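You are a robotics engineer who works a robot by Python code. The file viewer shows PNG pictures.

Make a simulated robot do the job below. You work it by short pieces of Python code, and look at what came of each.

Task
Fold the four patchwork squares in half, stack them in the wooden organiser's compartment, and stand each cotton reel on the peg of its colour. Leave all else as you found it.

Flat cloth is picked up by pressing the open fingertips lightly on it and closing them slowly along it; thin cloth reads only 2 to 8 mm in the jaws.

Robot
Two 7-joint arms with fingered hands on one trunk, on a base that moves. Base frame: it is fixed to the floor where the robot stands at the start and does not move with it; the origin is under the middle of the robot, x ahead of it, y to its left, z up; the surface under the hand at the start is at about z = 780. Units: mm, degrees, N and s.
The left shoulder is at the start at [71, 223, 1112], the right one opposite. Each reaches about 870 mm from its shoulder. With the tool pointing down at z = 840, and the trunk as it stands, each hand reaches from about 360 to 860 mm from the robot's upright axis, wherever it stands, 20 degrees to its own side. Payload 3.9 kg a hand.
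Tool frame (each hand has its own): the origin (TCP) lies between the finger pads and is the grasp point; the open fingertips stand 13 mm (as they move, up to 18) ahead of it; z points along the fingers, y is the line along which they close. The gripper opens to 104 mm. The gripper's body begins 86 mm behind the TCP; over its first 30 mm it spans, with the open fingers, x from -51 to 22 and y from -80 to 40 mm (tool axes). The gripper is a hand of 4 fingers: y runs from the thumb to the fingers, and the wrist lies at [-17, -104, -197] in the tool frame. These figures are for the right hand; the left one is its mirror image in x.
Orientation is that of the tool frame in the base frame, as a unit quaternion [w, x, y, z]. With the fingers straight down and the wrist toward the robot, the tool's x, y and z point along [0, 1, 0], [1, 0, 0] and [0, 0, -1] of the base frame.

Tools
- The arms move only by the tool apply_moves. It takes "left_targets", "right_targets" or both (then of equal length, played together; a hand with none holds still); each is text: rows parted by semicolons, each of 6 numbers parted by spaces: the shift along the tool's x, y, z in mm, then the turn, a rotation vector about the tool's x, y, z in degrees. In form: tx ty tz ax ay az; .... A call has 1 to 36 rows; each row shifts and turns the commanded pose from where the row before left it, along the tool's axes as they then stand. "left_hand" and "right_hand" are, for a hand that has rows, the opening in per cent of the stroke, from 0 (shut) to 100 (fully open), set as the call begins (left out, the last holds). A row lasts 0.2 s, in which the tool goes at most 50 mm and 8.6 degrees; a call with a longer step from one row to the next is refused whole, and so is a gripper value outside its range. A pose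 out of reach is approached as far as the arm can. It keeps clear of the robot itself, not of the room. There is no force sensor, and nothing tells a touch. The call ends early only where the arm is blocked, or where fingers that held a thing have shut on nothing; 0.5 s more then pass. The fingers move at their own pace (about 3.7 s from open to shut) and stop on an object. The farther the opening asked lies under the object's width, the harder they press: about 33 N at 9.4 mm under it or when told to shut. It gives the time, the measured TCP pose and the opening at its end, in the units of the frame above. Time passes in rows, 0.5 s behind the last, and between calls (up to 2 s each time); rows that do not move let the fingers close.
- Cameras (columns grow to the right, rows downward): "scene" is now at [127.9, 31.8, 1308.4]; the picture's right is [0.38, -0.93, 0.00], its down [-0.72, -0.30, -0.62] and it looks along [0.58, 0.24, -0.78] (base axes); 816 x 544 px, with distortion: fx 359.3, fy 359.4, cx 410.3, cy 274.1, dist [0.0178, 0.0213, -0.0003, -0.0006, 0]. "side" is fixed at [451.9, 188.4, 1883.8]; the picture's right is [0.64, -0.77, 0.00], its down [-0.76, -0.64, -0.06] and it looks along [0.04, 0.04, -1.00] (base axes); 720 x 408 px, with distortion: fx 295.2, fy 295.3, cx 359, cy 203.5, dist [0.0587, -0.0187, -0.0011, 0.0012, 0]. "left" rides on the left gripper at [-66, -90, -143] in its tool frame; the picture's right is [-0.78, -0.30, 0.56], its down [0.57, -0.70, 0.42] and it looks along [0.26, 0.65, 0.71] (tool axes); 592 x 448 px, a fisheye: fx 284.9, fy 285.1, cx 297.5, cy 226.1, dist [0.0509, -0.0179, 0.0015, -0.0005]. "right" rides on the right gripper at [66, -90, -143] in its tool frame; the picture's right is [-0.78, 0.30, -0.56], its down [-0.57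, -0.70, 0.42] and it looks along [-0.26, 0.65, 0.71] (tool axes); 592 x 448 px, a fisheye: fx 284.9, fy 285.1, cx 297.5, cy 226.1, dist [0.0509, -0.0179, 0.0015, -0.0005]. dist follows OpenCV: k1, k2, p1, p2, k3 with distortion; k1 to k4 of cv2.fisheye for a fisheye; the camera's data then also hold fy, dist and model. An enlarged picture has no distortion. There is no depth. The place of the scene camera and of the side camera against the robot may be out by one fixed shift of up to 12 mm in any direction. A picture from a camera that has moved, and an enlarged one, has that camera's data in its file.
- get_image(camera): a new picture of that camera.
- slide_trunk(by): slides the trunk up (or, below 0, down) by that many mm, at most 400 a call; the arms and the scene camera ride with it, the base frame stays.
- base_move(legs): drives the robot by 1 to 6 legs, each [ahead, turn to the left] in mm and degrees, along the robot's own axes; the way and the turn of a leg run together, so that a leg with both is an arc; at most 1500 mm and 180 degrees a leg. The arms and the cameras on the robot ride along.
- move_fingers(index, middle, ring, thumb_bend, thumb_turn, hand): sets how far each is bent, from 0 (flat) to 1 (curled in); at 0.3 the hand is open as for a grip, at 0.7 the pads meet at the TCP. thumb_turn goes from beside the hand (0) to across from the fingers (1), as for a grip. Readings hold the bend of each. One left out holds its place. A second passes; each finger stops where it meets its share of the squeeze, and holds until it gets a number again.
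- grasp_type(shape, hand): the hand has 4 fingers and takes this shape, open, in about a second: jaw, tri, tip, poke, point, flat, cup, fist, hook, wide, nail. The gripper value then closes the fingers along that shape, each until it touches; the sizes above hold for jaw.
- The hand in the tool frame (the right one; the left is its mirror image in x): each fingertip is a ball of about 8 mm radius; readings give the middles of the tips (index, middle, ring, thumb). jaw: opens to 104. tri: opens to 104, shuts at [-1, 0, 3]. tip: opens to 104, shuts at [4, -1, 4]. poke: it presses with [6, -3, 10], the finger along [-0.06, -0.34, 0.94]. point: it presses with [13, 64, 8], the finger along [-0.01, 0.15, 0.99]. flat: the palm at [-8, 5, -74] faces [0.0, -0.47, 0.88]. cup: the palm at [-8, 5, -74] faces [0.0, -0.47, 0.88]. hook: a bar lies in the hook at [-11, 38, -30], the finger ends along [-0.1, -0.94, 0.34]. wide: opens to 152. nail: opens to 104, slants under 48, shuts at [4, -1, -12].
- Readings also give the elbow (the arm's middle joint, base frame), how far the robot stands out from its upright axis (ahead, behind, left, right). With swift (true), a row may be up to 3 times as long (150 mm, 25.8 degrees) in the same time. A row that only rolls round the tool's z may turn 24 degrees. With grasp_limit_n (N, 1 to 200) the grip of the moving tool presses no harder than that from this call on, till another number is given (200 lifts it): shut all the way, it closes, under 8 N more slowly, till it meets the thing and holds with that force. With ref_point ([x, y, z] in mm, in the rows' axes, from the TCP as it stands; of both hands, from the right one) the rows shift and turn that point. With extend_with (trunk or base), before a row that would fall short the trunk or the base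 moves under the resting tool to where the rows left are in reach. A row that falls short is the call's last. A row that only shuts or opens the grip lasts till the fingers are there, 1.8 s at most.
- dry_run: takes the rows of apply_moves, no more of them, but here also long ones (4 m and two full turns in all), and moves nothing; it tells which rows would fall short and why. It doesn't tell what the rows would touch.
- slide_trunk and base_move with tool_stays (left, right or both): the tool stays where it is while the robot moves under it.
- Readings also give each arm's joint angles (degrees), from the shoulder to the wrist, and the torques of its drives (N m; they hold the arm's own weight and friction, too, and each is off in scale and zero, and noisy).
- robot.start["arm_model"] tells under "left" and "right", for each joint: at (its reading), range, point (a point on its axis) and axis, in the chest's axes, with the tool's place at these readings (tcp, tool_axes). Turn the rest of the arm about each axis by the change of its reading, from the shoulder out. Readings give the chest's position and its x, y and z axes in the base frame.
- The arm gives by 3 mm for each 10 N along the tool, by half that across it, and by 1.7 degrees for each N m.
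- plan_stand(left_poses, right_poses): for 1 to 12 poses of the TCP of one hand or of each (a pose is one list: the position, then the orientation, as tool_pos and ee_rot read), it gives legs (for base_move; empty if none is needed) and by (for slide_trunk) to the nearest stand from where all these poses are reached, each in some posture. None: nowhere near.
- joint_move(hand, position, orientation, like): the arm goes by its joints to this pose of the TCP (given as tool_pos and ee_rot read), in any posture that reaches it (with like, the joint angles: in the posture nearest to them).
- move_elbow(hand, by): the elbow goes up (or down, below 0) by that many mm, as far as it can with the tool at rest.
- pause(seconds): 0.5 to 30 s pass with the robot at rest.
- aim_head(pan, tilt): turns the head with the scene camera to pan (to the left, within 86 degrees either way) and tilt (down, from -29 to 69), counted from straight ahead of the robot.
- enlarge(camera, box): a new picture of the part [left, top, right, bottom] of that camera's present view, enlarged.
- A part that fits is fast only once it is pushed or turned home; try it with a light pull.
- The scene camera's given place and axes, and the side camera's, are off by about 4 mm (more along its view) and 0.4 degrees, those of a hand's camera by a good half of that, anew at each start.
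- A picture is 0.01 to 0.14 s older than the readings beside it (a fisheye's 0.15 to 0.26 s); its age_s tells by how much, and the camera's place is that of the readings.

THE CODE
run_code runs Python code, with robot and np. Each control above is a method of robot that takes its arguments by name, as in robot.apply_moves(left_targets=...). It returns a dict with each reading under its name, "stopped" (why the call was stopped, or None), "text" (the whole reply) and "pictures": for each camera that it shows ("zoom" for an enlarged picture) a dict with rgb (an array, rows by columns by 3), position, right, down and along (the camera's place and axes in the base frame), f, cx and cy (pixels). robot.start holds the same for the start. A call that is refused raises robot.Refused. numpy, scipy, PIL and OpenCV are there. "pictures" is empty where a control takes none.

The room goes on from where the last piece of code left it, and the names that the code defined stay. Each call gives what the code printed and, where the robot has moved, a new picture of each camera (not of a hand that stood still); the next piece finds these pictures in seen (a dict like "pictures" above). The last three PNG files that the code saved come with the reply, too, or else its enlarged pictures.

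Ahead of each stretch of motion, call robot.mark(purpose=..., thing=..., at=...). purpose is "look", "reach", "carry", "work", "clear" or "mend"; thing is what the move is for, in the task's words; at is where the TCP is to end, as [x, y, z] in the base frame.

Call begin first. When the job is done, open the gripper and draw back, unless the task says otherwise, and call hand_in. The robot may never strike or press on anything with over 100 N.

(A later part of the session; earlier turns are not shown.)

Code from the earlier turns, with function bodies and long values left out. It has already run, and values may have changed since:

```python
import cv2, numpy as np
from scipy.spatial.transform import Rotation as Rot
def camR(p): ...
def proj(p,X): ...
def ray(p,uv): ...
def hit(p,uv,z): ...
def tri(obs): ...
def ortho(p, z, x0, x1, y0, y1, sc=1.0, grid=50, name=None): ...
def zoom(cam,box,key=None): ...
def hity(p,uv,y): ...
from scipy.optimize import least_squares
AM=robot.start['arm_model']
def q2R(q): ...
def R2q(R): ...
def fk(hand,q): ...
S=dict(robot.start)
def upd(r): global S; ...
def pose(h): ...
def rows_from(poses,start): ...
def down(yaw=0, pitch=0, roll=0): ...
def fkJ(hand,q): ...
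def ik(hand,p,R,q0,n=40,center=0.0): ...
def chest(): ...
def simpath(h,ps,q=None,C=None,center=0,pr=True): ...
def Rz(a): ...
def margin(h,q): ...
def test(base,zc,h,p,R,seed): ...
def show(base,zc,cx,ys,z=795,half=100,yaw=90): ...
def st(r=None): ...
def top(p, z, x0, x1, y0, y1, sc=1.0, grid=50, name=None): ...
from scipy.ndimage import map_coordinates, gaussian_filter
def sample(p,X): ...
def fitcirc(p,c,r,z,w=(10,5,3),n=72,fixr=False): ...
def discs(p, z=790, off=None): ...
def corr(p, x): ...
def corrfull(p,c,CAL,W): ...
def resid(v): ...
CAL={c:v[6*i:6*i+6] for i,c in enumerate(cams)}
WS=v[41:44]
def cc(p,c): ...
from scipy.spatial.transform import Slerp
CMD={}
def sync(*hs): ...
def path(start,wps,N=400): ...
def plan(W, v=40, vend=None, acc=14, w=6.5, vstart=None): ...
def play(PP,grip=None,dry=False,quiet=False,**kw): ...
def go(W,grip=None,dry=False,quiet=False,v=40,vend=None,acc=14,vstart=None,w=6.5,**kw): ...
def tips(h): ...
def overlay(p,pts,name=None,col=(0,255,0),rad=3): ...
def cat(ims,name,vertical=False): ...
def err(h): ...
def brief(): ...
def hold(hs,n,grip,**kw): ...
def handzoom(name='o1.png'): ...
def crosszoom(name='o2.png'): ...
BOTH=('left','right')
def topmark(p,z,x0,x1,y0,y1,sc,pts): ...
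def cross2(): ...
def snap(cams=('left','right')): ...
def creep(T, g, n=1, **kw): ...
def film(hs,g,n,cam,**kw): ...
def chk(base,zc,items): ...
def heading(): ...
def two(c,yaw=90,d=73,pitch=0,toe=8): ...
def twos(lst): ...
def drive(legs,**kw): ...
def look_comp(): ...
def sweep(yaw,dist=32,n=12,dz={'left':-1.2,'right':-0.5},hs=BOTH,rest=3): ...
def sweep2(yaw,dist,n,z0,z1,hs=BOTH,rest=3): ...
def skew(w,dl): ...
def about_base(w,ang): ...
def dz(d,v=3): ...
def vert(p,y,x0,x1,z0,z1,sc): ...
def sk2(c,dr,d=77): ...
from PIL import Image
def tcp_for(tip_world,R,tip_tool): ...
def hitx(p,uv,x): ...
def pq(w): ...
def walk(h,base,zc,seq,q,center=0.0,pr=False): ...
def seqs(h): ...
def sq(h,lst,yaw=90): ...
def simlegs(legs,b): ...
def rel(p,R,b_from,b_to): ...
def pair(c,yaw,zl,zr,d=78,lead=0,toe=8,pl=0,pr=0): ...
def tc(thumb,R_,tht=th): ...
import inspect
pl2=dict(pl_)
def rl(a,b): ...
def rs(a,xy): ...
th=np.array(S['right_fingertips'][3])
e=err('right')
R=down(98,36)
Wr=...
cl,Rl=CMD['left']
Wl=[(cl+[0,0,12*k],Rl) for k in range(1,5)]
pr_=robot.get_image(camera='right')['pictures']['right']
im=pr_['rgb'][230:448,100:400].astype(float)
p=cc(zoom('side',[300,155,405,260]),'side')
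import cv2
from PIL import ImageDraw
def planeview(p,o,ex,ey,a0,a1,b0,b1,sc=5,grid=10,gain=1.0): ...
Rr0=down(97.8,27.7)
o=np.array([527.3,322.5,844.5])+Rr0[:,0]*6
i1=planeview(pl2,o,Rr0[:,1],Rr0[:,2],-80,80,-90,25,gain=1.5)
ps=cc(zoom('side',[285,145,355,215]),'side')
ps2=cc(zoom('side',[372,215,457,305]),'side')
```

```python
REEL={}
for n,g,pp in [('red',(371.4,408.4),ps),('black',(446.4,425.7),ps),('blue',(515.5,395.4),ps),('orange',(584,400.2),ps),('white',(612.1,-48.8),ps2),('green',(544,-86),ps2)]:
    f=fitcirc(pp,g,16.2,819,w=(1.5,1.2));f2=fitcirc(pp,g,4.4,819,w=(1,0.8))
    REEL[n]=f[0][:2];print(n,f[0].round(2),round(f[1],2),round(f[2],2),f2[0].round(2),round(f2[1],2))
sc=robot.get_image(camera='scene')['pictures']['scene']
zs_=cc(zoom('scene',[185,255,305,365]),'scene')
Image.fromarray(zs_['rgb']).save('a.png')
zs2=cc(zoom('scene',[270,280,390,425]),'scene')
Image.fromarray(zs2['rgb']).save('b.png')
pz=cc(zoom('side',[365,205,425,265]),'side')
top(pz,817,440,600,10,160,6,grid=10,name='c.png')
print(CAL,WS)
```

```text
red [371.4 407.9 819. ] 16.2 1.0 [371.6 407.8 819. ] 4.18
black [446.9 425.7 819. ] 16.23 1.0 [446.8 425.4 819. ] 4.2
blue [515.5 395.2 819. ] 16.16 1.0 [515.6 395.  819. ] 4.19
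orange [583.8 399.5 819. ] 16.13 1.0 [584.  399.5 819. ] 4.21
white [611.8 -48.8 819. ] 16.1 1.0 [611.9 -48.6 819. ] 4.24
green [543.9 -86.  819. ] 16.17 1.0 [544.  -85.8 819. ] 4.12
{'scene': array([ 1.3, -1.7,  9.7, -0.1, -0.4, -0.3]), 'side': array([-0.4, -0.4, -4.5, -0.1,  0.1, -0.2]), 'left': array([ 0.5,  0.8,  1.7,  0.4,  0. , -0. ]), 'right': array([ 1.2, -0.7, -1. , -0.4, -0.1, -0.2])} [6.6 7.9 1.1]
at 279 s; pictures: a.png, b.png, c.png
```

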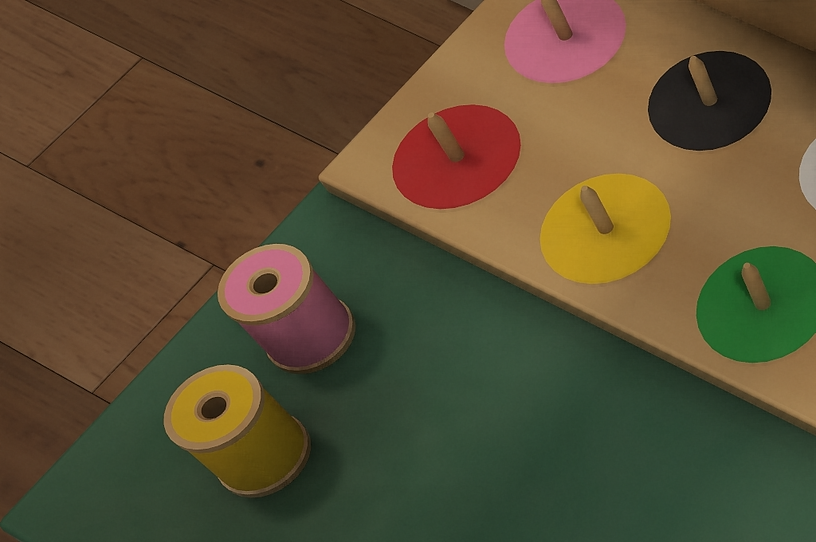

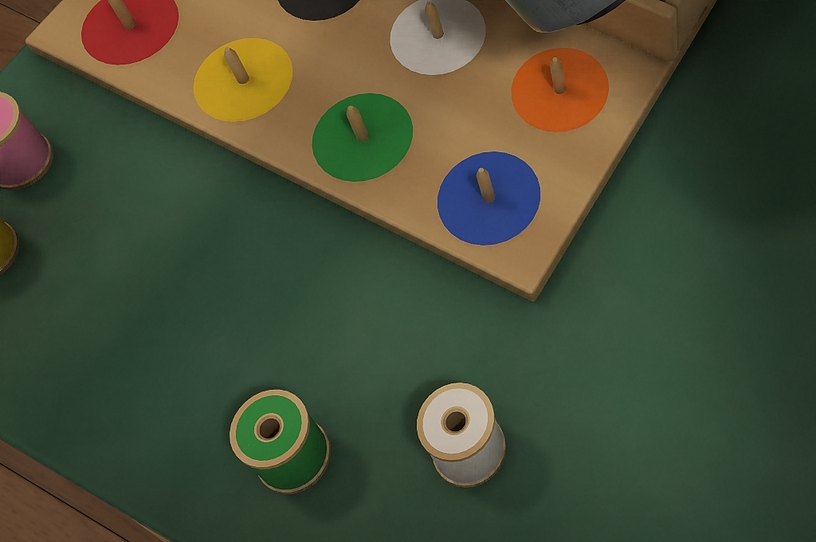

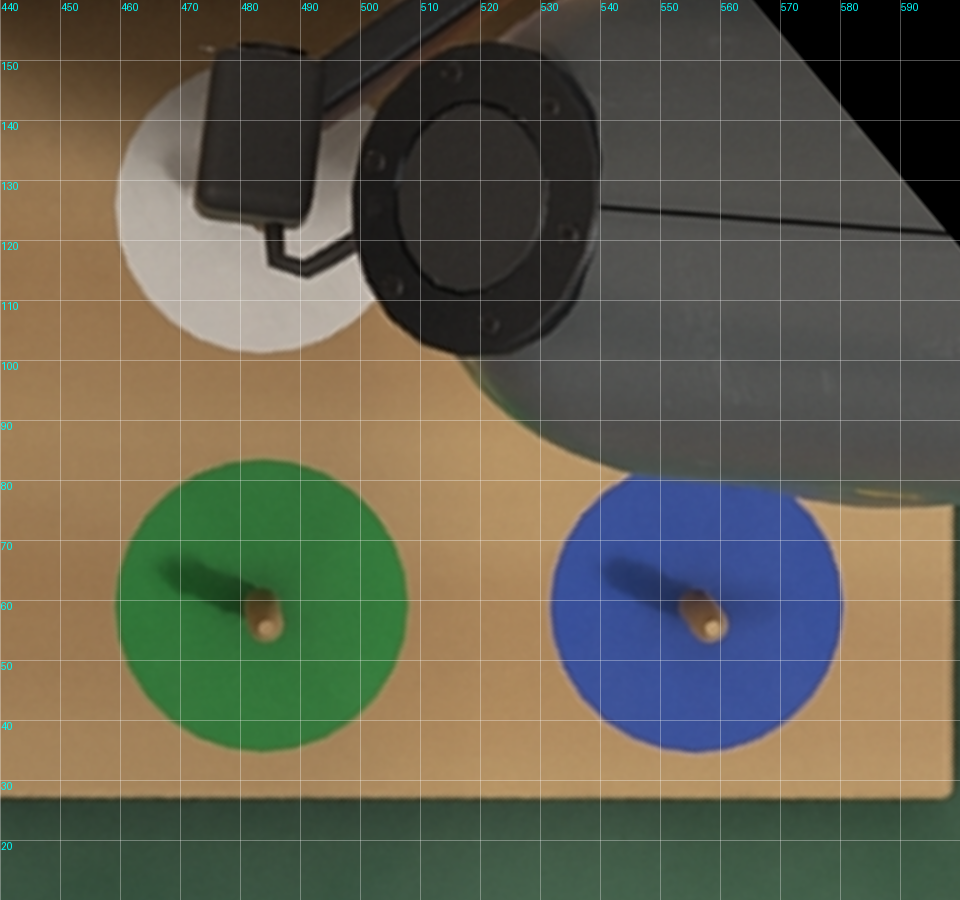

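```python
for n,uv,pp in [('pink',(265,282),zs_),('yellow',(213,407),zs_),('green',(269,428),zs2),('white',(455,421),zs2)]:
    g=hit(pp,uv,819);f=fitcirc(pp,g,16.2,819,w=(1.2,1.0));f2=fitcirc(pp,g,4.2,819,w=(1,0.8));print(n,g.round(1),f[0].round(2),round(f[1],2),round(f[2],2),f2[0].round(2))
    if n in('pink','yellow'):REEL[n]=f[0][:2]
print({n:(v[0].round(1),round(v[1],1)) for n,v in discs(zs2,788).items()})
for h in BOTH: print(h,[j['range'] for j in AM[h]['joints']] if 'joints' in AM[h] else AM[h])
print(S['trunk travel left (down, up)'])
```

```text
pink [333.9 -30.2 819. ] [333.3 -30.3 819. ] 16.07 1.0 [334.1 -30.6 819. ]
yellow [353.5 -75.8 819. ] [353.  -75.7 819. ] 16.07 1.0 [353.8 -75.8 819. ]
green [545.6 -87.6 819. ] [545.2 -87.5 819. ] 16.09 1.0 [545.7 -87.6 819. ]
white [613.4 -50.4 819. ] [613.2 -50.1 819. ] 16.08 1.0 [613.5 -50.4 819. ]
{'white': (array([485.3, 123.4, 788. ]), np.float64(25.1)), 'orange': (array([559.8, 123.2, 788. ]), np.float64(25.0)), 'red': (array([336.1,  55.2, 788. ]), np.float64(25.0)), 'yellow': (array([410.6,  55.1, 788. ]), np.float64(25.1)), 'green': (array([485.1,  54.9, 788. ]), np.float64(25.0)), 'blue': (array([559.6,  54.8, 788. ]), np.float64(25.1))}
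left {'at': [2.17, 35.3, 35.21, 141.23, 51.11, -113.12, 10.01], 'range': [[-66.0, 170.0], [-23.0, 147.0], [-147.0, 147.0], [2.0, 144.0], [-164.0, 164.0], [-115.0, 115.0], [-172.0, 172.0]], 'point': [[69.8, 153.5, 0.1], [70.6, 223.0, 0.1], [73.8, 273.1, -70.6], [105.2, 403.8, -224.9], [176.9, 407.6, -137.6], [296.5, 430.8, 69.0], [330.0, 430.7, 25.3]], 'axis': [[0.0, -0.9553, -0.2956], [0.9993, -0.0112, 0.0364], [-0.0362, -0.5777, 0.8155], [0.5858, -0.6734, -0.451], [-0.4788, 0.1615, -0.863], [-0.1412, -0.9843, -0.1058], [-0.6089, 0.0021, 0.7933]], 'slides': [False, False, False, False, False, False, False], 'tcp': [402.7, 413.6, -126.7], 'tool_axes': [[0.0034, 1.0, 0.0], [1.0, -0.0034, 0.0089], [0.0089, 0.0, -1.0]]}
right {'at': [62.61, 54.08, -36.73, 115.53, -124.16, 98.77, -120.45], 'range': [[-66.0, 170.0], [-23.0, 147.0], [-147.0, 147.0], [2.0, 144.0], [-164.0, 164.0], [-115.0, 115.0], [-172.0, 172.0]], 'point': [[69.8, -153.6, 0.1], [88.1, -219.9, 10.7], [149.7, -279.0, -4.4], [313.9, -398.7, -28.3], [376.1, -316.2, 17.6], [406.4, -87.4, 82.8], [439.2, -87.7, 38.7]], 'axis': [[0.0, -0.9554, 0.2955], [-0.4599, -0.2623, -0.8483], [0.7101, -0.6823, -0.174], [-0.1522, -0.39, 0.9081], [0.3142, 0.8521, 0.4186], [-0.6899, 0.5078, -0.5159], [0.5966, -0.0047, -0.8025]], 'slides': [False, False, False, False, False, False, False], 'tcp': [509.7, -71.6, -114.4], 'tool_axes': [[0.0038, 1.0, -0.003], [1.0, -0.0038, -0.0065], [-0.0065, -0.003, -1.0]]}
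[-656.0, 284.0]
at 279 s; pictures: none, as the robot has not moved
```

```python
REEL['pink']=REEL['pink']+[-1.0,1.3];REEL['yellow']=REEL['yellow']+[-1.0,1.3]
PEG=dict(pink=(335.7,124.6),black=(410.1,124.4),white=(484.5,124.3),orange=(558.8,124.1),red=(335.5,56.2),yellow=(409.9,56.1),green=(484.3,56.0),blue=(558.7,55.8))
PEG={k:np.array(v) for k,v in PEG.items()}
def interp(a,b,n=6):
    sl=Slerp([0,1],Rot.from_matrix([a[1],b[1]]))
    return [(np.array(a[0],float)*(1-t)+np.array(b[0],float)*t,sl(t).as_matrix()) for t in np.linspace(0,1,n+1)[1:]]
def trial(h,seq,base=(839.2,-288.2,117.3),zc=1203,center=1.0,q=None,p0=None):
    q=np.array(S[h+'_joint angles']) if q is None else q;p0=p0 or pose(h)
    for name,p,R in seq:
        w,e,out=walk(h,base,zc,interp(p0,(p,R)),q,center=center);q=out[-1][1];p0=(p,R)
        print('%-14s'%name,np.array(p).round(0),'m %.0f e %.1f'%(w,e),q.round(0),'elb',out[-1][3].round(0))
    return q
def P3_(xy,z): return np.array([xy[0],xy[1],z],float)
Lq=[]
for n,yp,yq in [('red',150,150),('yellow',178,150),('pink',165,160),('black',155,160),('white',150,160),('orange',150,160)]:
    rp=-12 if n in('red','black','orange') else 0
    Lq+=[(n+' pick',P3_(REEL[n],820),down(yp,0,rp)),(n+' put',P3_(PEG[n],830),down(yq,0,rp))]
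trial('left',Lq)
Rq=[]
for n,yp,yq in [('blue',90,100),('green',150,130)]:
    Rq+=[(n+' pick',P3_(REEL[n],812),down(yp)),(n+' put',P3_(PEG[n],822),down(yq))]
trial('right',Rq);
```

```text
red pick       [371. 408. 820.] m 17 e 46.0 [  78.    9. -122.   25.   88.  -37.   91.] elb [ 514.  -48. 1127.]
red put        [336.  56. 830.] m 23 e 0.0 [  63.   83. -105.  120.   16.  -50.  130.] elb [ 313. -319. 1218.]
yellow pick    [352. -74. 820.] m 9 e 0.0 [ 42.  86. -88. 135.  25. -84. 140.] elb [ 318. -363. 1194.]
yellow put     [410.  56. 830.] m 10 e 0.0 [ 44.  69. -79. 125.  21. -80. 114.] elb [ 323. -297. 1135.]
pink pick      [332. -29. 820.] m 16 e 0.0 [ 29.  82. -70. 128.  21. -78. 121.] elb [ 323. -373. 1161.]
pink put       [336. 125. 830.] m 20 e 0.0 [ 44.  58. -68. 103.  27. -81. 106.] elb [ 340. -258. 1101.]
black pick     [447. 426. 820.] m 22 e 46.0 [  81.    2. -125.   26.   87.  -44.  104.] elb [ 549.  -36. 1132.]
black put      [410. 124. 830.] m 25 e 0.0 [  70.   64. -105.  116.   28.  -69.  141.] elb [ 327. -222. 1194.]
white pick     [612. -49. 820.] m 3 e 0.0 [  42.   47. -100.  140.    8. -112.  137.] elb [ 371. -241. 1051.]
white put      [484. 124. 830.] m 5 e 0.0 [ 48.  45. -76. 112.  25. -98. 120.] elb [ 370. -205. 1075.]
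orange pick    [584. 399. 820.] m 13 e 0.0 [  78.  -10. -106.   21.   64.  -53.  106.] elb [ 614.  -37. 1115.]
orange put     [559. 124. 830.] m 20 e 0.0 [ 51.  43. -86. 118.  19. -95. 138.] elb [ 376. -189. 1080.]
blue pick      [515. 395. 812.] m 0 e 16.4 [  77.   -3.  -38.    2. -164.   51. -119.] elb [ 781.   80. 1150.]
blue put       [559.  56. 822.] m 35 e 0.0 [  97.   12. -106.   91. -120.   76.  -53.] elb [ 807.  117. 1233.]
green pick     [544. -86. 812.] m 26 e 0.0 [ 105.    3. -108.  103. -134.   57.  -67.] elb [ 768.   76. 1258.]
green put      [484.  56. 822.] m 28 e 0.0 [ 100.    9. -108.   83. -122.   54.  -78.] elb [ 794.  104. 1245.]
at 279 s; pictures: none, as the robot has not moved
```

```python
def score(h,seq,base,zc,q,p0,center=1.0):
    W_=999;E=0;q4min=999;outs=[]
    for name,p,R in seq:
        w,e,out=walk(h,base,zc,interp(p0,(p,R),4),q,center=center);q=out[-1][1];p0=(p,R)
        W_=min(W_,w);E=max(E,e);q4min=min(q4min,q[3]);outs.append((name,q.copy(),out[-1][3]))
    return W_,E,q4min,q,p0,outs
ql=np.array(S['left_joint angles']);qr=np.array(S['right_joint angles'])
b0=(839.2,-288.2,117.3)
for zc in (1203,1260,1310):
  for roll in (0,-12):
    for yw in (120,150):
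        seq=[]
        for n,yp,yq in [('yellow',178,150),('pink',160,162),('white',yw,162)]:
            seq+=[(n+' hov',P3_(REEL[n],880),down(yp,0,roll)),(n+' pick',P3_(REEL[n],814),down(yp,0,roll)),(n+' hov',P3_(REEL[n],880),down(yp,0,roll)),(n+' hov2',P3_(PEG[n],880),down(yq,0,roll)),(n+' put',P3_(PEG[n],823),down(yq,0,roll))]
        r_=score('left',seq,b0,zc,ql,pose('left'))
        print(zc,roll,yw,'m %.0f e %.1f'%r_[:2],[ (o[0],o[1].round(0).astype(int).tolist()) for o in r_[5] if o[0] in('white hov',)][:1])
```

```text
1203 0 120 m 0 e 0.0 [('white hov', [-27, 17, -53, 144, -36, -86, 40])]
1203 0 150 m 8 e 0.0 [('white hov', [-18, 12, -59, 135, -47, -106, 69])]
1203 -12 120 m 0 e 6.0 [('white hov', [-62, -23, -53, 144, -33, -63, -2])]
1203 -12 150 m 3 e 0.0 [('white hov', [-24, 20, -58, 141, -44, -92, 79])]
1260 0 120 m 7 e 0.0 [('white hov', [-25, 26, -53, 137, -33, -78, 52])]
1260 0 150 m 16 e 0.0 [('white hov', [-25, 12, -55, 128, -49, -93, 72])]
1260 -12 120 m 3 e 0.0 [('white hov', [-28, 35, -48, 141, -23, -65, 59])]
1260 -12 150 m 11 e 0.0 [('white hov', [-30, 21, -54, 133, -45, -81, 83])]
1310 0 120 m 14 e 0.0 [('white hov', [-25, 28, -53, 129, -33, -70, 58])]
1310 0 150 m 22 e 0.0 [('white hov', [-26, 14, -54, 121, -47, -86, 79])]
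1310 -12 120 m 11 e 0.0 [('white hov', [-29, 34, -48, 132, -25, -57, 63])]
1310 -12 150 m 18 e 0.0 [('white hov', [-31, 21, -52, 125, -46, -73, 87])]
at 279 s; pictures: none, as the robot has not moved
```

```python
def seqfor(items,zp=814,zq=823):
    seq=[]
    for n,yp,yq,roll in items:
        seq+=[(n+' hov',P3_(REEL[n],zp+70),down(yp,0,roll)),(n+' pick',P3_(REEL[n],zp),down(yp,0,roll)),(n+' hov',P3_(REEL[n],zp+80),down(yp,0,roll)),(n+' hov2',P3_(PEG[n],zq+60),down(yq,0,roll)),(n+' put',P3_(PEG[n],zq),down(yq,0,roll))]
    return seq
r1=score('left',seqfor([('yellow',178,150,0),('pink',160,162,0),('white',145,162,0)]),b0,1270,ql,pose('left'));print(r1[:3])
for zc in (1200,1270):
  for d,turn in [(110,0),(135,0),(110,-15),(135,-15),(135,-25)]:
    hd=117.3+turn/2;b=(839.2+d*np.cos(np.radians(hd)),-288.2+d*np.sin(np.radians(hd)),117.3+turn)
    r_=score('left',seqfor([('red',145,145,0),('black',155,162,-12),('orange',145,162,0),('blue',145,145,0)]),b,zc,r1[3],r1[4])
    print(zc,d,turn,np.round(b),'m %.0f e %.1f q4min %.0f'%r_[:3],[(o[0][:6],int(o[1][3]),int(margin('left',o[1]))) for o in r_[5] if 'pick' in o[0] or 'hov2' in o[0]])
```

```text
(np.float64(14.258391242763508), np.float64(0.0011328702004660448), np.float64(83.33207240376647))
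1200 110 0 [ 789. -190.  117.] m 0 e 0.0 q4min 51 [('red pi', 51, 25), ('red ho', 136, 7), ('black ', 55, 22), ('black ', 131, 12), ('orange', 55, 15), ('orange', 118, 2), ('blue p', 59, 17), ('blue h', 137, 6)]
1200 135 0 [ 777. -168.  117.] m 1 e 0.0 q4min 60 [('red pi', 60, 25), ('red ho', 140, 3), ('black ', 63, 22), ('black ', 134, 9), ('orange', 62, 15), ('orange', 121, 3), ('blue p', 66, 16), ('blue h', 139, 4)]
1200 110 -15 [ 802. -185.  102.] m 0 e 0.0 q4min 73 [('red pi', 72, 34), ('red ho', 143, 0), ('black ', 75, 27), ('black ', 139, 4), ('orange', 75, 21), ('orange', 129, 6), ('blue p', 78, 22), ('blue h', 144, 0)]
1200 135 -15 [ 793. -161.  102.] m 0 e 9.6 q4min 80 [('red pi', 79, 33), ('red ho', 144, 0), ('black ', 81, 24), ('black ', 143, 0), ('orange', 80, 20), ('orange', 132, 7), ('blue p', 84, 21), ('blue h', 144, 0)]
1200 135 -25 [ 805. -158.   92.] m 0 e 28.3 q4min 89 [('red pi', 89, 34), ('red ho', 144, 0), ('black ', 91, 27), ('black ', 144, 0), ('orange', 91, 21), ('orange', 140, 3), ('blue p', 94, 24), ('blue h', 144, 0)]
1270 110 0 [ 789. -190.  117.] m 1 e 0.0 q4min 35 [('red pi', 34, 23), ('red ho', 128, 15), ('black ', 40, 20), ('black ', 123, 20), ('orange', 41, 12), ('orange', 115, 1), ('blue p', 47, 18), ('blue h', 130, 13)]
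1270 135 0 [ 777. -168.  117.] m 2 e 0.0 q4min 48 [('red pi', 47, 25), ('red ho', 132, 11), ('black ', 51, 22), ('black ', 126, 17), ('orange', 50, 14), ('orange', 117, 2), ('blue p', 55, 19), ('blue h', 131, 12)]
1270 110 -15 [ 802. -185.  102.] m 7 e 0.0 q4min 62 [('red pi', 62, 36), ('red ho', 134, 9), ('black ', 64, 29), ('black ', 130, 13), ('orange', 65, 23), ('orange', 123, 12), ('blue p', 69, 26), ('blue h', 136, 7)]
1270 135 -15 [ 793. -161.  102.] m 6 e 0.0 q4min 70 [('red pi', 69, 36), ('red ho', 137, 6), ('black ', 71, 29), ('black ', 134, 9), ('orange', 71, 23), ('orange', 125, 13), ('blue p', 75, 25), ('blue h', 138, 5)]
1270 135 -25 [ 805. -158.   92.] m 2 e 0.0 q4min 80 [('red pi', 80, 42), ('red ho', 139, 4), ('black ', 81, 30), ('black ', 138, 5), ('orange', 82, 26), ('orange', 131, 12), ('blue p', 85, 29), ('blue h', 142, 1)]
at 279 s; pictures: none, as the robot has not moved
```

```python
za=zoom('left',[310,205,430,325]);Image.fromarray(za['rgb']).save('a.png')
print({k:v for k,v in za.items() if k!='rgb'},za['rgb'].shape)
zg=cc(zoom('scene',[275,372,365,422]),'scene');Image.fromarray(zg['rgb']).save('b.png')
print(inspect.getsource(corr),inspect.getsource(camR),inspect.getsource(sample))
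```

```text
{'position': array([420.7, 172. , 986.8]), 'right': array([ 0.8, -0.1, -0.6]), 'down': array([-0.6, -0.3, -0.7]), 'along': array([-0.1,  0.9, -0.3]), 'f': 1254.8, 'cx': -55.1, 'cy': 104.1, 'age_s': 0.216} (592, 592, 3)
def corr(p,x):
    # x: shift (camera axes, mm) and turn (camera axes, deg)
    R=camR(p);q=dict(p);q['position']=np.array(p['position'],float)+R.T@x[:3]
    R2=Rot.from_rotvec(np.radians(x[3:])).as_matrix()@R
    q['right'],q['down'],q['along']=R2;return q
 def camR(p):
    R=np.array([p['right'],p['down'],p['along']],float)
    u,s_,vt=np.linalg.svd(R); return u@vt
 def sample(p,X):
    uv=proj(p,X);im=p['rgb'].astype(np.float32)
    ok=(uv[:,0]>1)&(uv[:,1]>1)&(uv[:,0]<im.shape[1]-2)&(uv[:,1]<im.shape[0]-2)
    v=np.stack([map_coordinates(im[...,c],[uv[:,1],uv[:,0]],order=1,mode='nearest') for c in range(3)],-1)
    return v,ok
at 279 s; pictures: a.png, b.png
```

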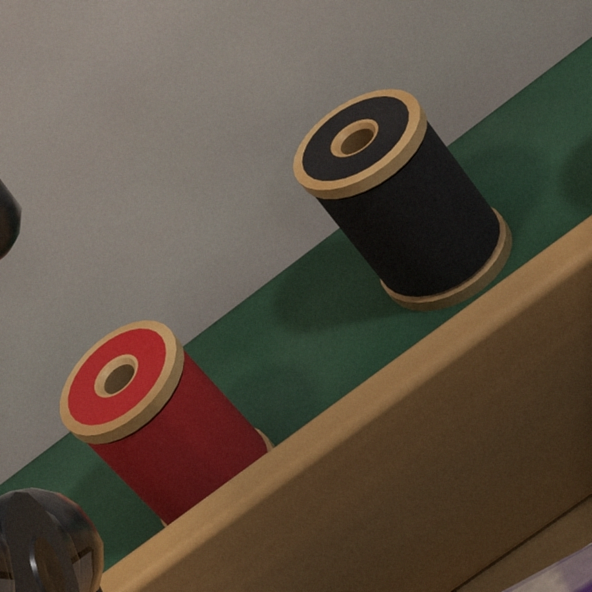

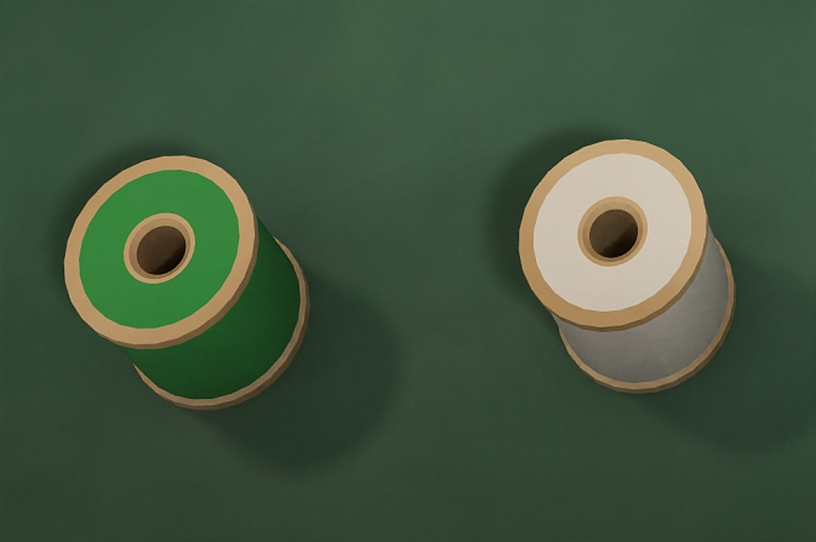

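```python
from scipy.ndimage import gaussian_filter1d
SH=dict(H=40.,R=16.,rl=13.5,ri=6.,t=3.,rb=14.8)
def reelpts(x,cam,sh,n=60):
    # x: bottom centre and the axis' slopes; gives points, tangents and a label for each
    ax=np.array([x[3],x[4],1.]);ax/=np.linalg.norm(ax);c=np.array(x[:3]);v=cam-(c+ax*20);e1=v-ax*(v@ax);e1/=np.linalg.norm(e1);e2=np.cross(ax,e1)
    P=[];T=[];Lb=[]
    def arc(r,h,a0,a1,m,l):
        a=np.radians(np.linspace(a0,a1,m));P.append(c+ax*h+r*(np.outer(np.cos(a),e1)+np.outer(np.sin(a),e2)));T.append(-np.outer(np.sin(a),e1)+np.outer(np.cos(a),e2));Lb.extend([l]*m)
    H=sh['H']
    arc(sh['rl'],H,0,354,n,0);arc(sh['ri'],H,0,348,n//2,1);arc(sh['R'],H,100,260,n//2,2)
    arc(sh['R'],H-sh['t'],-65,65,n//2,3);arc(sh['rb'],sh['t'],-70,70,n//2,4);arc(sh['R'],0,-70,70,n//2,5)
    a=np.arccos(sh['rb']/np.linalg.norm(v-ax*(v@ax)))
    for s_ in (1,-1):
        hs=np.linspace(12,H-14,10);P.append(c+np.outer(hs,ax)+sh['rb']*(np.cos(a)*e1+s_*np.sin(a)*e2));T.append(np.tile(ax,(10,1)));Lb.extend([6]*10)
    return np.vstack(P),np.vstack(T),np.array(Lb)
def edges(p,P,T,w,sig=1.0,bias=0.0):
    uv=proj(p,P);d=proj(p,P+0.2*T)-uv;d/=np.linalg.norm(d,axis=1)[:,None];nn=np.c_[-d[:,1],d[:,0]]
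    s=np.arange(-w-3,w+3.01,0.25);im=np.sqrt(p['rgb'].astype(np.float32)+8);acc=0
    for o in (-1.5,0,1.5):
        U=uv[:,None]+s[None,:,None]*nn[:,None]+o*d[:,None]
        acc=acc+np.stack([map_coordinates(im[...,c],[U[...,1],U[...,0]],order=1,mode='nearest') for c in range(3)],-1)/3
    g=np.linalg.norm(gaussian_filter1d(acc,sig*4,axis=1,order=1),axis=2)*4
    g2=g*np.exp(-bias*(s/w)**2)*(np.abs(s)<=w);k=g2.argmax(1);gs=g[np.arange(len(k)),k]
    ok=(uv[:,0]>3)&(uv[:,1]>3)&(uv[:,0]<im.shape[1]-4)&(uv[:,1]<im.shape[0]-4)&(gs>0.12)&(np.abs(s[k])<w-0.2)
    return uv+s[k][:,None]*nn,nn,ok
def fitreel(p,x0,ws=(1.6,1.0,0.7,0.5),tilt=True,sh=None,free=(),zfix=None,mask=None,show=None):
    sh=dict(sh or SH);x=np.array(x0,float);cam=np.array(p['position'],float)
    sc_=p['f']/np.linalg.norm(cam-x[:3])
    for w in ws:
        P,T,Lb=reelpts(x,cam,sh);E,nn,ok=edges(p,P,T,max(w*sc_,1.5),bias=0.5)
        if mask is not None: ok&=mask(P)
        def res(a):
            s2=dict(sh);s2.update(dict(zip(free,a[5:])))
            r=((proj(p,reelpts(a[:5],cam,s2)[0])-E)*nn).sum(1)[ok]/sc_
            return np.r_[r,a[3:5]*(0 if tilt else 1)*1e0*0]
        idx=[0,1]+([2] if zfix is None else [])+([3,4] if tilt else [])+list(range(5,5+len(free)))
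        a0=np.r_[x,[sh[k] for k in free]]
        def full(b): a=a0.copy();a[idx]=b;return a
        f=least_squares(lambda b:res(full(b)),a0[idx],loss='cauchy',f_scale=max(0.1,w/5),x_scale=np.r_[1,1,1,.03,.03,np.ones(len(free))][idx])
        a=full(f.x);x=a[:5];sh.update(dict(zip(free,a[5:])))
    r=res(a)[:-2];inl=np.abs(r)<0.2;info=[int((inl&(Lb[ok]==l)).sum()) for l in range(7)]
    if show:
        im=Image.fromarray(np.clip(p['rgb']*1.4,0,255).astype('uint8'));k=900/im.width;im=im.resize((900,int(im.height*k)));d=ImageDraw.Draw(im)
        good=np.zeros(len(ok),bool);good[np.where(ok)[0][inl]]=True
        for u,g in zip(proj(p,reelpts(x,cam,sh)[0]),good): u=(u+.5)*k;d.ellipse([u[0]-1.5,u[1]-1.5,u[0]+1.5,u[1]+1.5],fill=(0,255,255) if g else (255,0,0))
        im.save(show)
    return x,sh,info
for n,g in [('green',(545.2,-87.5)),('white',(613.2,-50.1))]:
    x,sh,info=fitreel(zg,[g[0],g[1],779,0,0],tilt=False,zfix=True,free=('H','R','rl','ri','t','rb'),show='b.png');print(n,x.round(2).tolist(),{k:round(v,2) for k,v in sh.items()},info)
zac=cc(za,'left');print(hit(zac,(355,138),819),hit(zac,(117,375),819),[hit(zac,(355,138),z) for z in (823,827)])
```

```text
green [545.06, -87.39, 779.0, 0.0, 0.0] {'H': np.float64(39.72), 'R': np.float64(16.03), 'rl': np.float64(13.5), 'ri': np.float64(6.03), 't': np.float64(3.22), 'rb': np.float64(15.37)} [60, 30, 30, 30, 6, 30, 16]
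white [613.0, -50.04, 779.0, 0.0, 0.0] {'H': np.float64(39.53), 'R': np.float64(16.02), 'rl': np.float64(13.54), 'ri': np.float64(5.99), 't': np.float64(0.55), 'rb': np.float64(15.18)} [60, 30, 30, 30, 30, 30, 16]
[447.7 434.8 819. ] [370.7 416.8 819. ] [array([447. , 428.6, 823. ]), array([446.4, 422.3, 827. ])]
at 279 s; pictures: b.png
```

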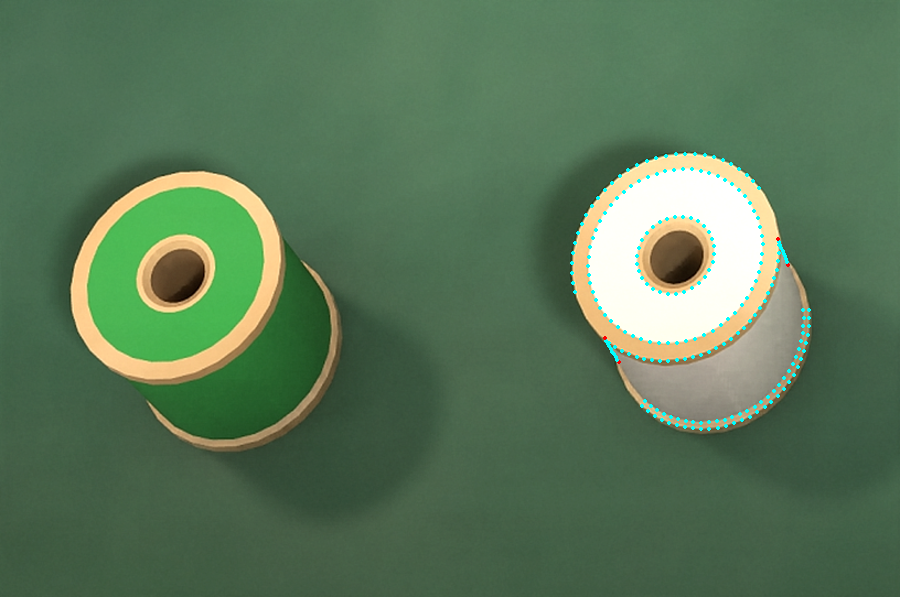

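```python
SH.update(rb=15.2)
g=hit(zac,(355,138),825)
x,sh,info=fitreel(zac,[g[0],g[1],785,0,0],ws=(2,1.2,0.8,0.5),free=('H','t','rb'),show='a.png');print(x.round(3).tolist(),{k:round(v,2) for k,v in sh.items()},info)
x,sh,info=fitreel(zac,[g[0],g[1],785,0,0],ws=(2,1.2,0.8,0.5));print(x.round(3).tolist(),info)
g=hit(zac,(117,375),825)
x,sh,info=fitreel(zac,[g[0],g[1],785,0,0],ws=(2,1.2,0.8,0.5));print(x.round(3).tolist(),info)
```

```text
[447.024, 428.77, 780.516, -0.001, 0.017] {'H': np.float64(42.2), 'R': 16.0, 'rl': 13.5, 'ri': 6.0, 't': np.float64(3.52), 'rb': np.float64(15.16)} [60, 27, 30, 30, 15, 30, 20]
[447.207, 430.418, 782.046, -0.003, -0.002] [50, 30, 30, 29, 1, 30, 20]
[371.766, 410.173, 783.322, -0.001, 0.01] [60, 30, 30, 30, 9, 7, 20]
at 279 s; pictures: a.png
```

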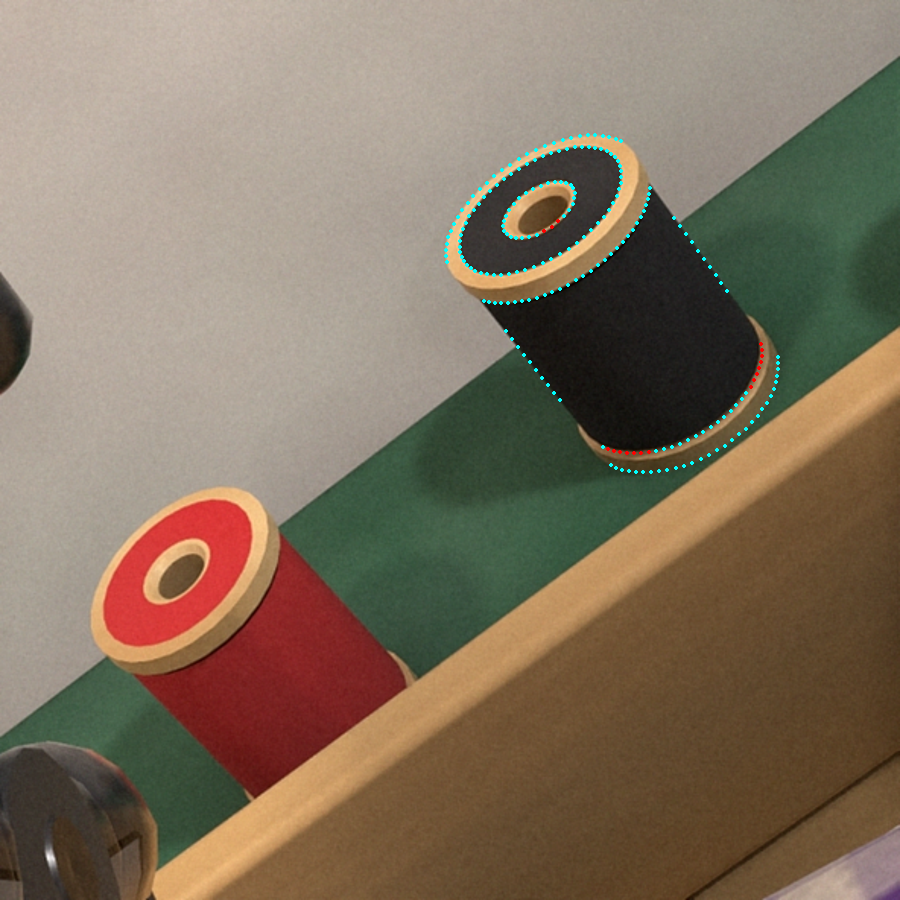

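```python
src=inspect.getsource(reelpts).replace("arc(sh['rb'],sh['t'],-70","arc(sh['rj'],sh['t'],-70");exec(src)
SH.update(H=42.,t=3.5,rb=15.15,rj=14.4)
g=hit(zac,(355,138),825)
x,sh,info=fitreel(zac,[447,428.7,780.5,0,0],ws=(1.2,0.8,0.5),free=('H','t','rb','rj'));print(x.round(3).tolist(),{k:round(float(v),2) for k,v in sh.items()},info)
x,sh,info=fitreel(zac,[447,428.7,780.5,0,0],ws=(1.2,0.8,0.5),tilt=False,free=('H','t','rb','rj'));print(x.round(3).tolist(),{k:round(float(v),2) for k,v in sh.items()},info)
for n,g in [('green',(545.2,-87.5)),('white',(613.2,-50.1))]:
    x,sh,info=fitreel(zg,[g[0],g[1],777,0,0],ws=(0.6,0.5,0.4),tilt=False,free=('H',),show='b.png');print(n,x.round(2).tolist(),round(sh['H'],2),info)
def fitboard(p,ws=(5,2.5,1.2,0.6),rot=False,x0=None,show=None,skip=()):
    # shift (and turn) of the camera that lays the discs' rims on the picture's edges
    a=np.radians(np.arange(0,360,4));U=np.c_[np.cos(a),np.sin(a),0*a];Tt=np.c_[-np.sin(a),np.cos(a),0*a]
    ns=[n for n in PEG if n not in skip]
    P=np.vstack([P3_(PEG[n],788)+25*U for n in ns]);T=np.tile(Tt,(len(ns),1));Lb=np.repeat(np.arange(len(ns)),len(a))
    def mk(x):
        q=dict(p);q['position']=np.array(p['position'],float)+x[:3]
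        R2=camR(p)@Rot.from_rotvec(np.radians(x[3:])).as_matrix().T;q['right'],q['down'],q['along']=R2;return q
    x=np.zeros(6) if x0 is None else np.r_[x0,np.zeros(6-len(x0))]
    for i,w in enumerate(ws):
        q=mk(x);sc_=p['f']/np.median(np.linalg.norm(P-q['position'],axis=1))
        E,nn,ok=edges(q,P,T,max(w*sc_,1.5),bias=0.3)
        ok&=((P-q['position'])@camR(q)[2]>20)
        k=6 if (rot and i>=2) else 3
        def res(b): 
            y=np.r_[b,x[k:]];return np.r_[((proj(mk(y),P)-E)*nn).sum(1)[ok]/sc_,y[3:]*0.3]
        f=least_squares(res,x[:k],loss='cauchy',f_scale=max(0.12,w/6));x=np.r_[f.x,x[k:]]
    r=res(x[:k])[:-3];inl=np.abs(r)<0.3;info={n:int((inl&(Lb[ok]==i)).sum()) for i,n in enumerate(ns)};q=mk(x)
    if show:
        im=Image.fromarray(np.clip(p['rgb']*1.4,0,255).astype('uint8'));kk=900/im.width;im=im.resize((900,int(im.height*kk)));d=ImageDraw.Draw(im)
        good=np.zeros(len(ok),bool);good[np.where(ok)[0][inl]]=True
        for u,g in zip(proj(q,P),good): u=(u+.5)*kk;d.ellipse([u[0]-1.5,u[1]-1.5,u[0]+1.5,u[1]+1.5],fill=(0,255,255) if g else (255,0,0))
        im.save(show)
    return q,x,{k:v for k,v in info.items() if v}
q_,x,info=fitboard(zs2,show='c.png');print(x.round(2).tolist(),info)
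print('peg tip',[hit(q_,(482,171),z).round(1).tolist() for z in (815,817,819)],PEG['blue'])
```

```text
[447.103, 429.579, 779.765, -0.001, 0.012] {'H': 42.55, 'R': 16.0, 'rl': 13.5, 'ri': 6.0, 't': 3.43, 'rb': 15.27, 'rj': 14.69} [60, 30, 30, 30, 30, 30, 20]
[447.215, 431.367, 778.409, 0.0, 0.0] {'H': 43.06, 'R': 16.0, 'rl': 13.5, 'ri': 6.0, 't': 3.36, 'rb': 15.35, 'rj': 14.62} [60, 30, 30, 30, 28, 30, 20]
green [545.11, -87.4, 776.13, 0.0, 0.0] 42.76 [60, 30, 30, 30, 0, 28, 18]
white [613.21, -50.17, 776.52, 0.0, 0.0] 42.7 [60, 30, 30, 27, 4, 27, 15]
[-1.35, 1.4, -1.06, 0.0, 0.0, 0.0] {'black': 28, 'white': 71, 'orange': 90, 'red': 61, 'yellow': 90, 'green': 90, 'blue': 90}
peg tip [[559.0, 56.2, 815.0], [559.7, 55.4, 817.0], [560.5, 54.7, 819.0]] [558.7  55.8]
at 279 s; pictures: b.png, c.png
```

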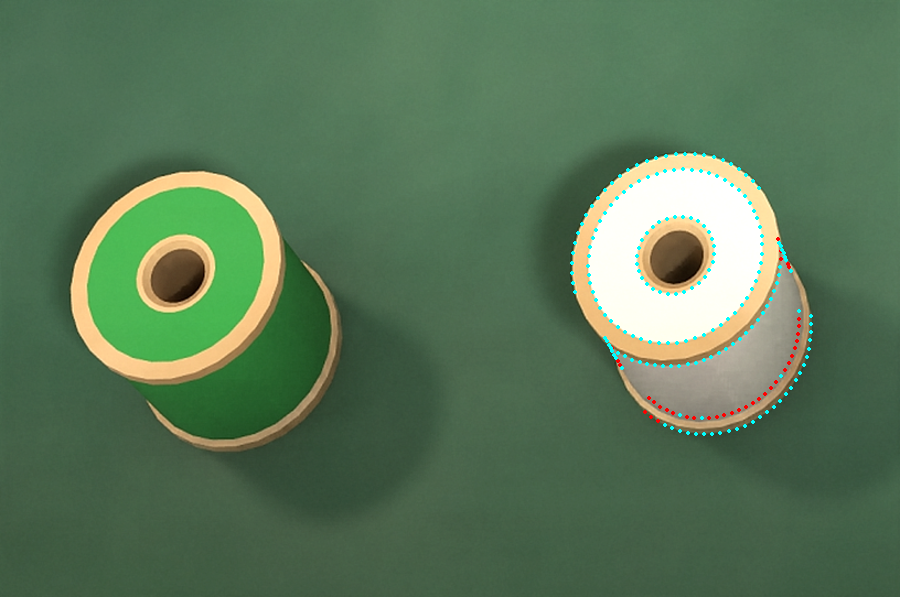

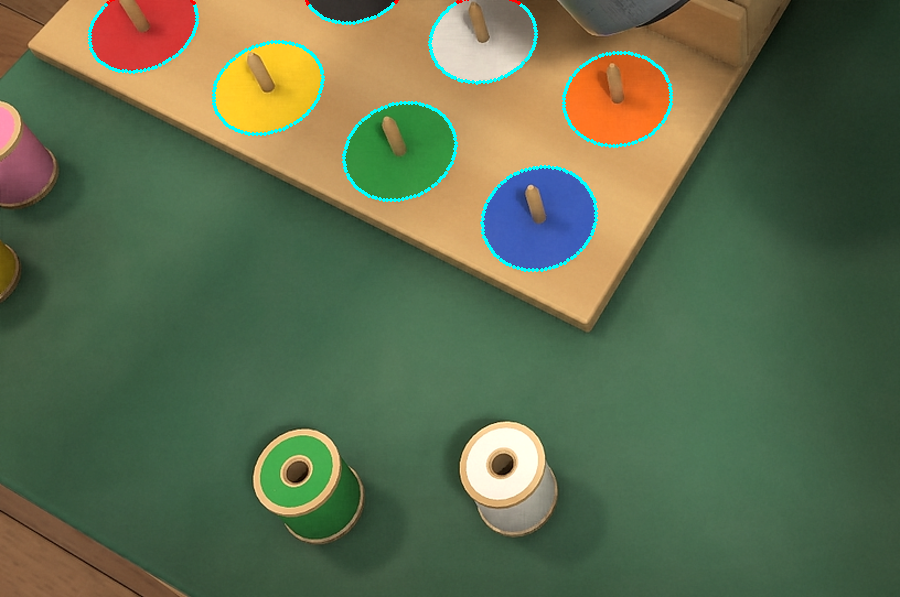

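```python
SH.update(H=42.4,t=3.4,rb=15.3,rj=14.65);ZT=776.3
robot.mark(purpose='clear',thing='purple patchwork square',at=[530,323,902])
e={h:err(h) for h in BOTH}
r=robot.slide_trunk(by=70);upd(r);sync()
for h in BOTH: CMD[h]=(CMD[h][0]-e[h],CMD[h][1])
st()
RT={'right':np.array([-0.5,-1.0,0]),'left':np.array([0.5,-1.0,0])}
R=down(140);hov=P3_(REEL['green'],847)-R@RT['right']-e['right']
robot.mark(purpose='reach',thing='green cotton reel',at=[544,-86,805])
W={'right':[(np.array([535,200,915.]),down(108,24)),(np.array([545,-20,895.]),down(132,5)),(hov,R)]}
go(W,dry=True)
go(W,grip={'right':48})
def lookh(h,X,half=70):
    p0=robot.get_image(camera=h)['pictures'][h];u=proj(p0,X)[0]
    u=np.clip(u,[half,half],[592-half,448-half])
    return cc(zoom(h,[u[0]-half,u[1]-half,u[0]+half,u[1]+half]),h),cc(p0,h)
pz,p0=lookh('right',P3_(REEL['green'],800),55)
x,sh,info=fitreel(pz,[*REEL['green'],ZT,0,0],ws=(4,2,1.2,0.8,0.5),tilt=False,show='a.png');print(x.round(2).tolist(),info)
p=cc(zoom('side',[300,155,405,260]),'side')
im1=top(p,808,290,620,120,360,2.6,name='b.png')
```

```text
t 280.8 stopped None base [839.2, -288.2, 117.3] chest [838.6, -288.9, 1273.0]
  left [376.4, 326.2, 970.1] z [0.06, 0.46, -0.89] yaw 81.9 w 37.1 elb [354.0, -191.1, 1193.0] q [56.8, 50.1, -73.7, 76.4, 50.0, -5.9, 28.5]
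  right [529.2, 322.7, 902.1] z [-0.08, 0.58, -0.81] yaw 97.9 w 36.8 elb [794.9, 102.8, 1263.0] q [92.0, 5.8, -121.8, 60.5, -145.0, 72.0, -50.3]
rows 13 every row is in reach
right fingertips at the last pose, as now bent (base frame): [[517.0, -76.0, 843.0], [530.0, -60.0, 844.0], [543.0, -44.0, 848.0], [563.0, -103.0, 845.0]]
t 283.9 stopped None base [839.2, -288.2, 117.3] chest [838.7, -288.9, 1273.5]
  left [376.3, 326.5, 971.3] z [0.06, 0.46, -0.89] yaw 81.9 w 37.1 elb [354.0, -190.9, 1194.0] q [56.9, 50.1, -73.8, 76.3, 50.0, -5.9, 28.5]
  right [542.9, -85.4, 847.9] z [0.01, 0.0, -1.0] yaw 139.7 w 49.3 elb [759.9, 67.0, 1288.1] q [98.4, -1.9, -109.0, 96.7, -134.5, 63.4, -61.9]
  err right [-0.5 -4.1  2.5] tips [[10.7, 31.6, 4.1], [-11.3, 33.5, 4.0], [-31.5, 33.8, -0.1], [0.4, -33.5, 3.1]]
[544.57, -80.53, 770.41, 0.0, 0.0] [6, 4, 12, 3, 17, 21, 12]
at 284 s; pictures: scene, right, left, side, a.png, b.png
```

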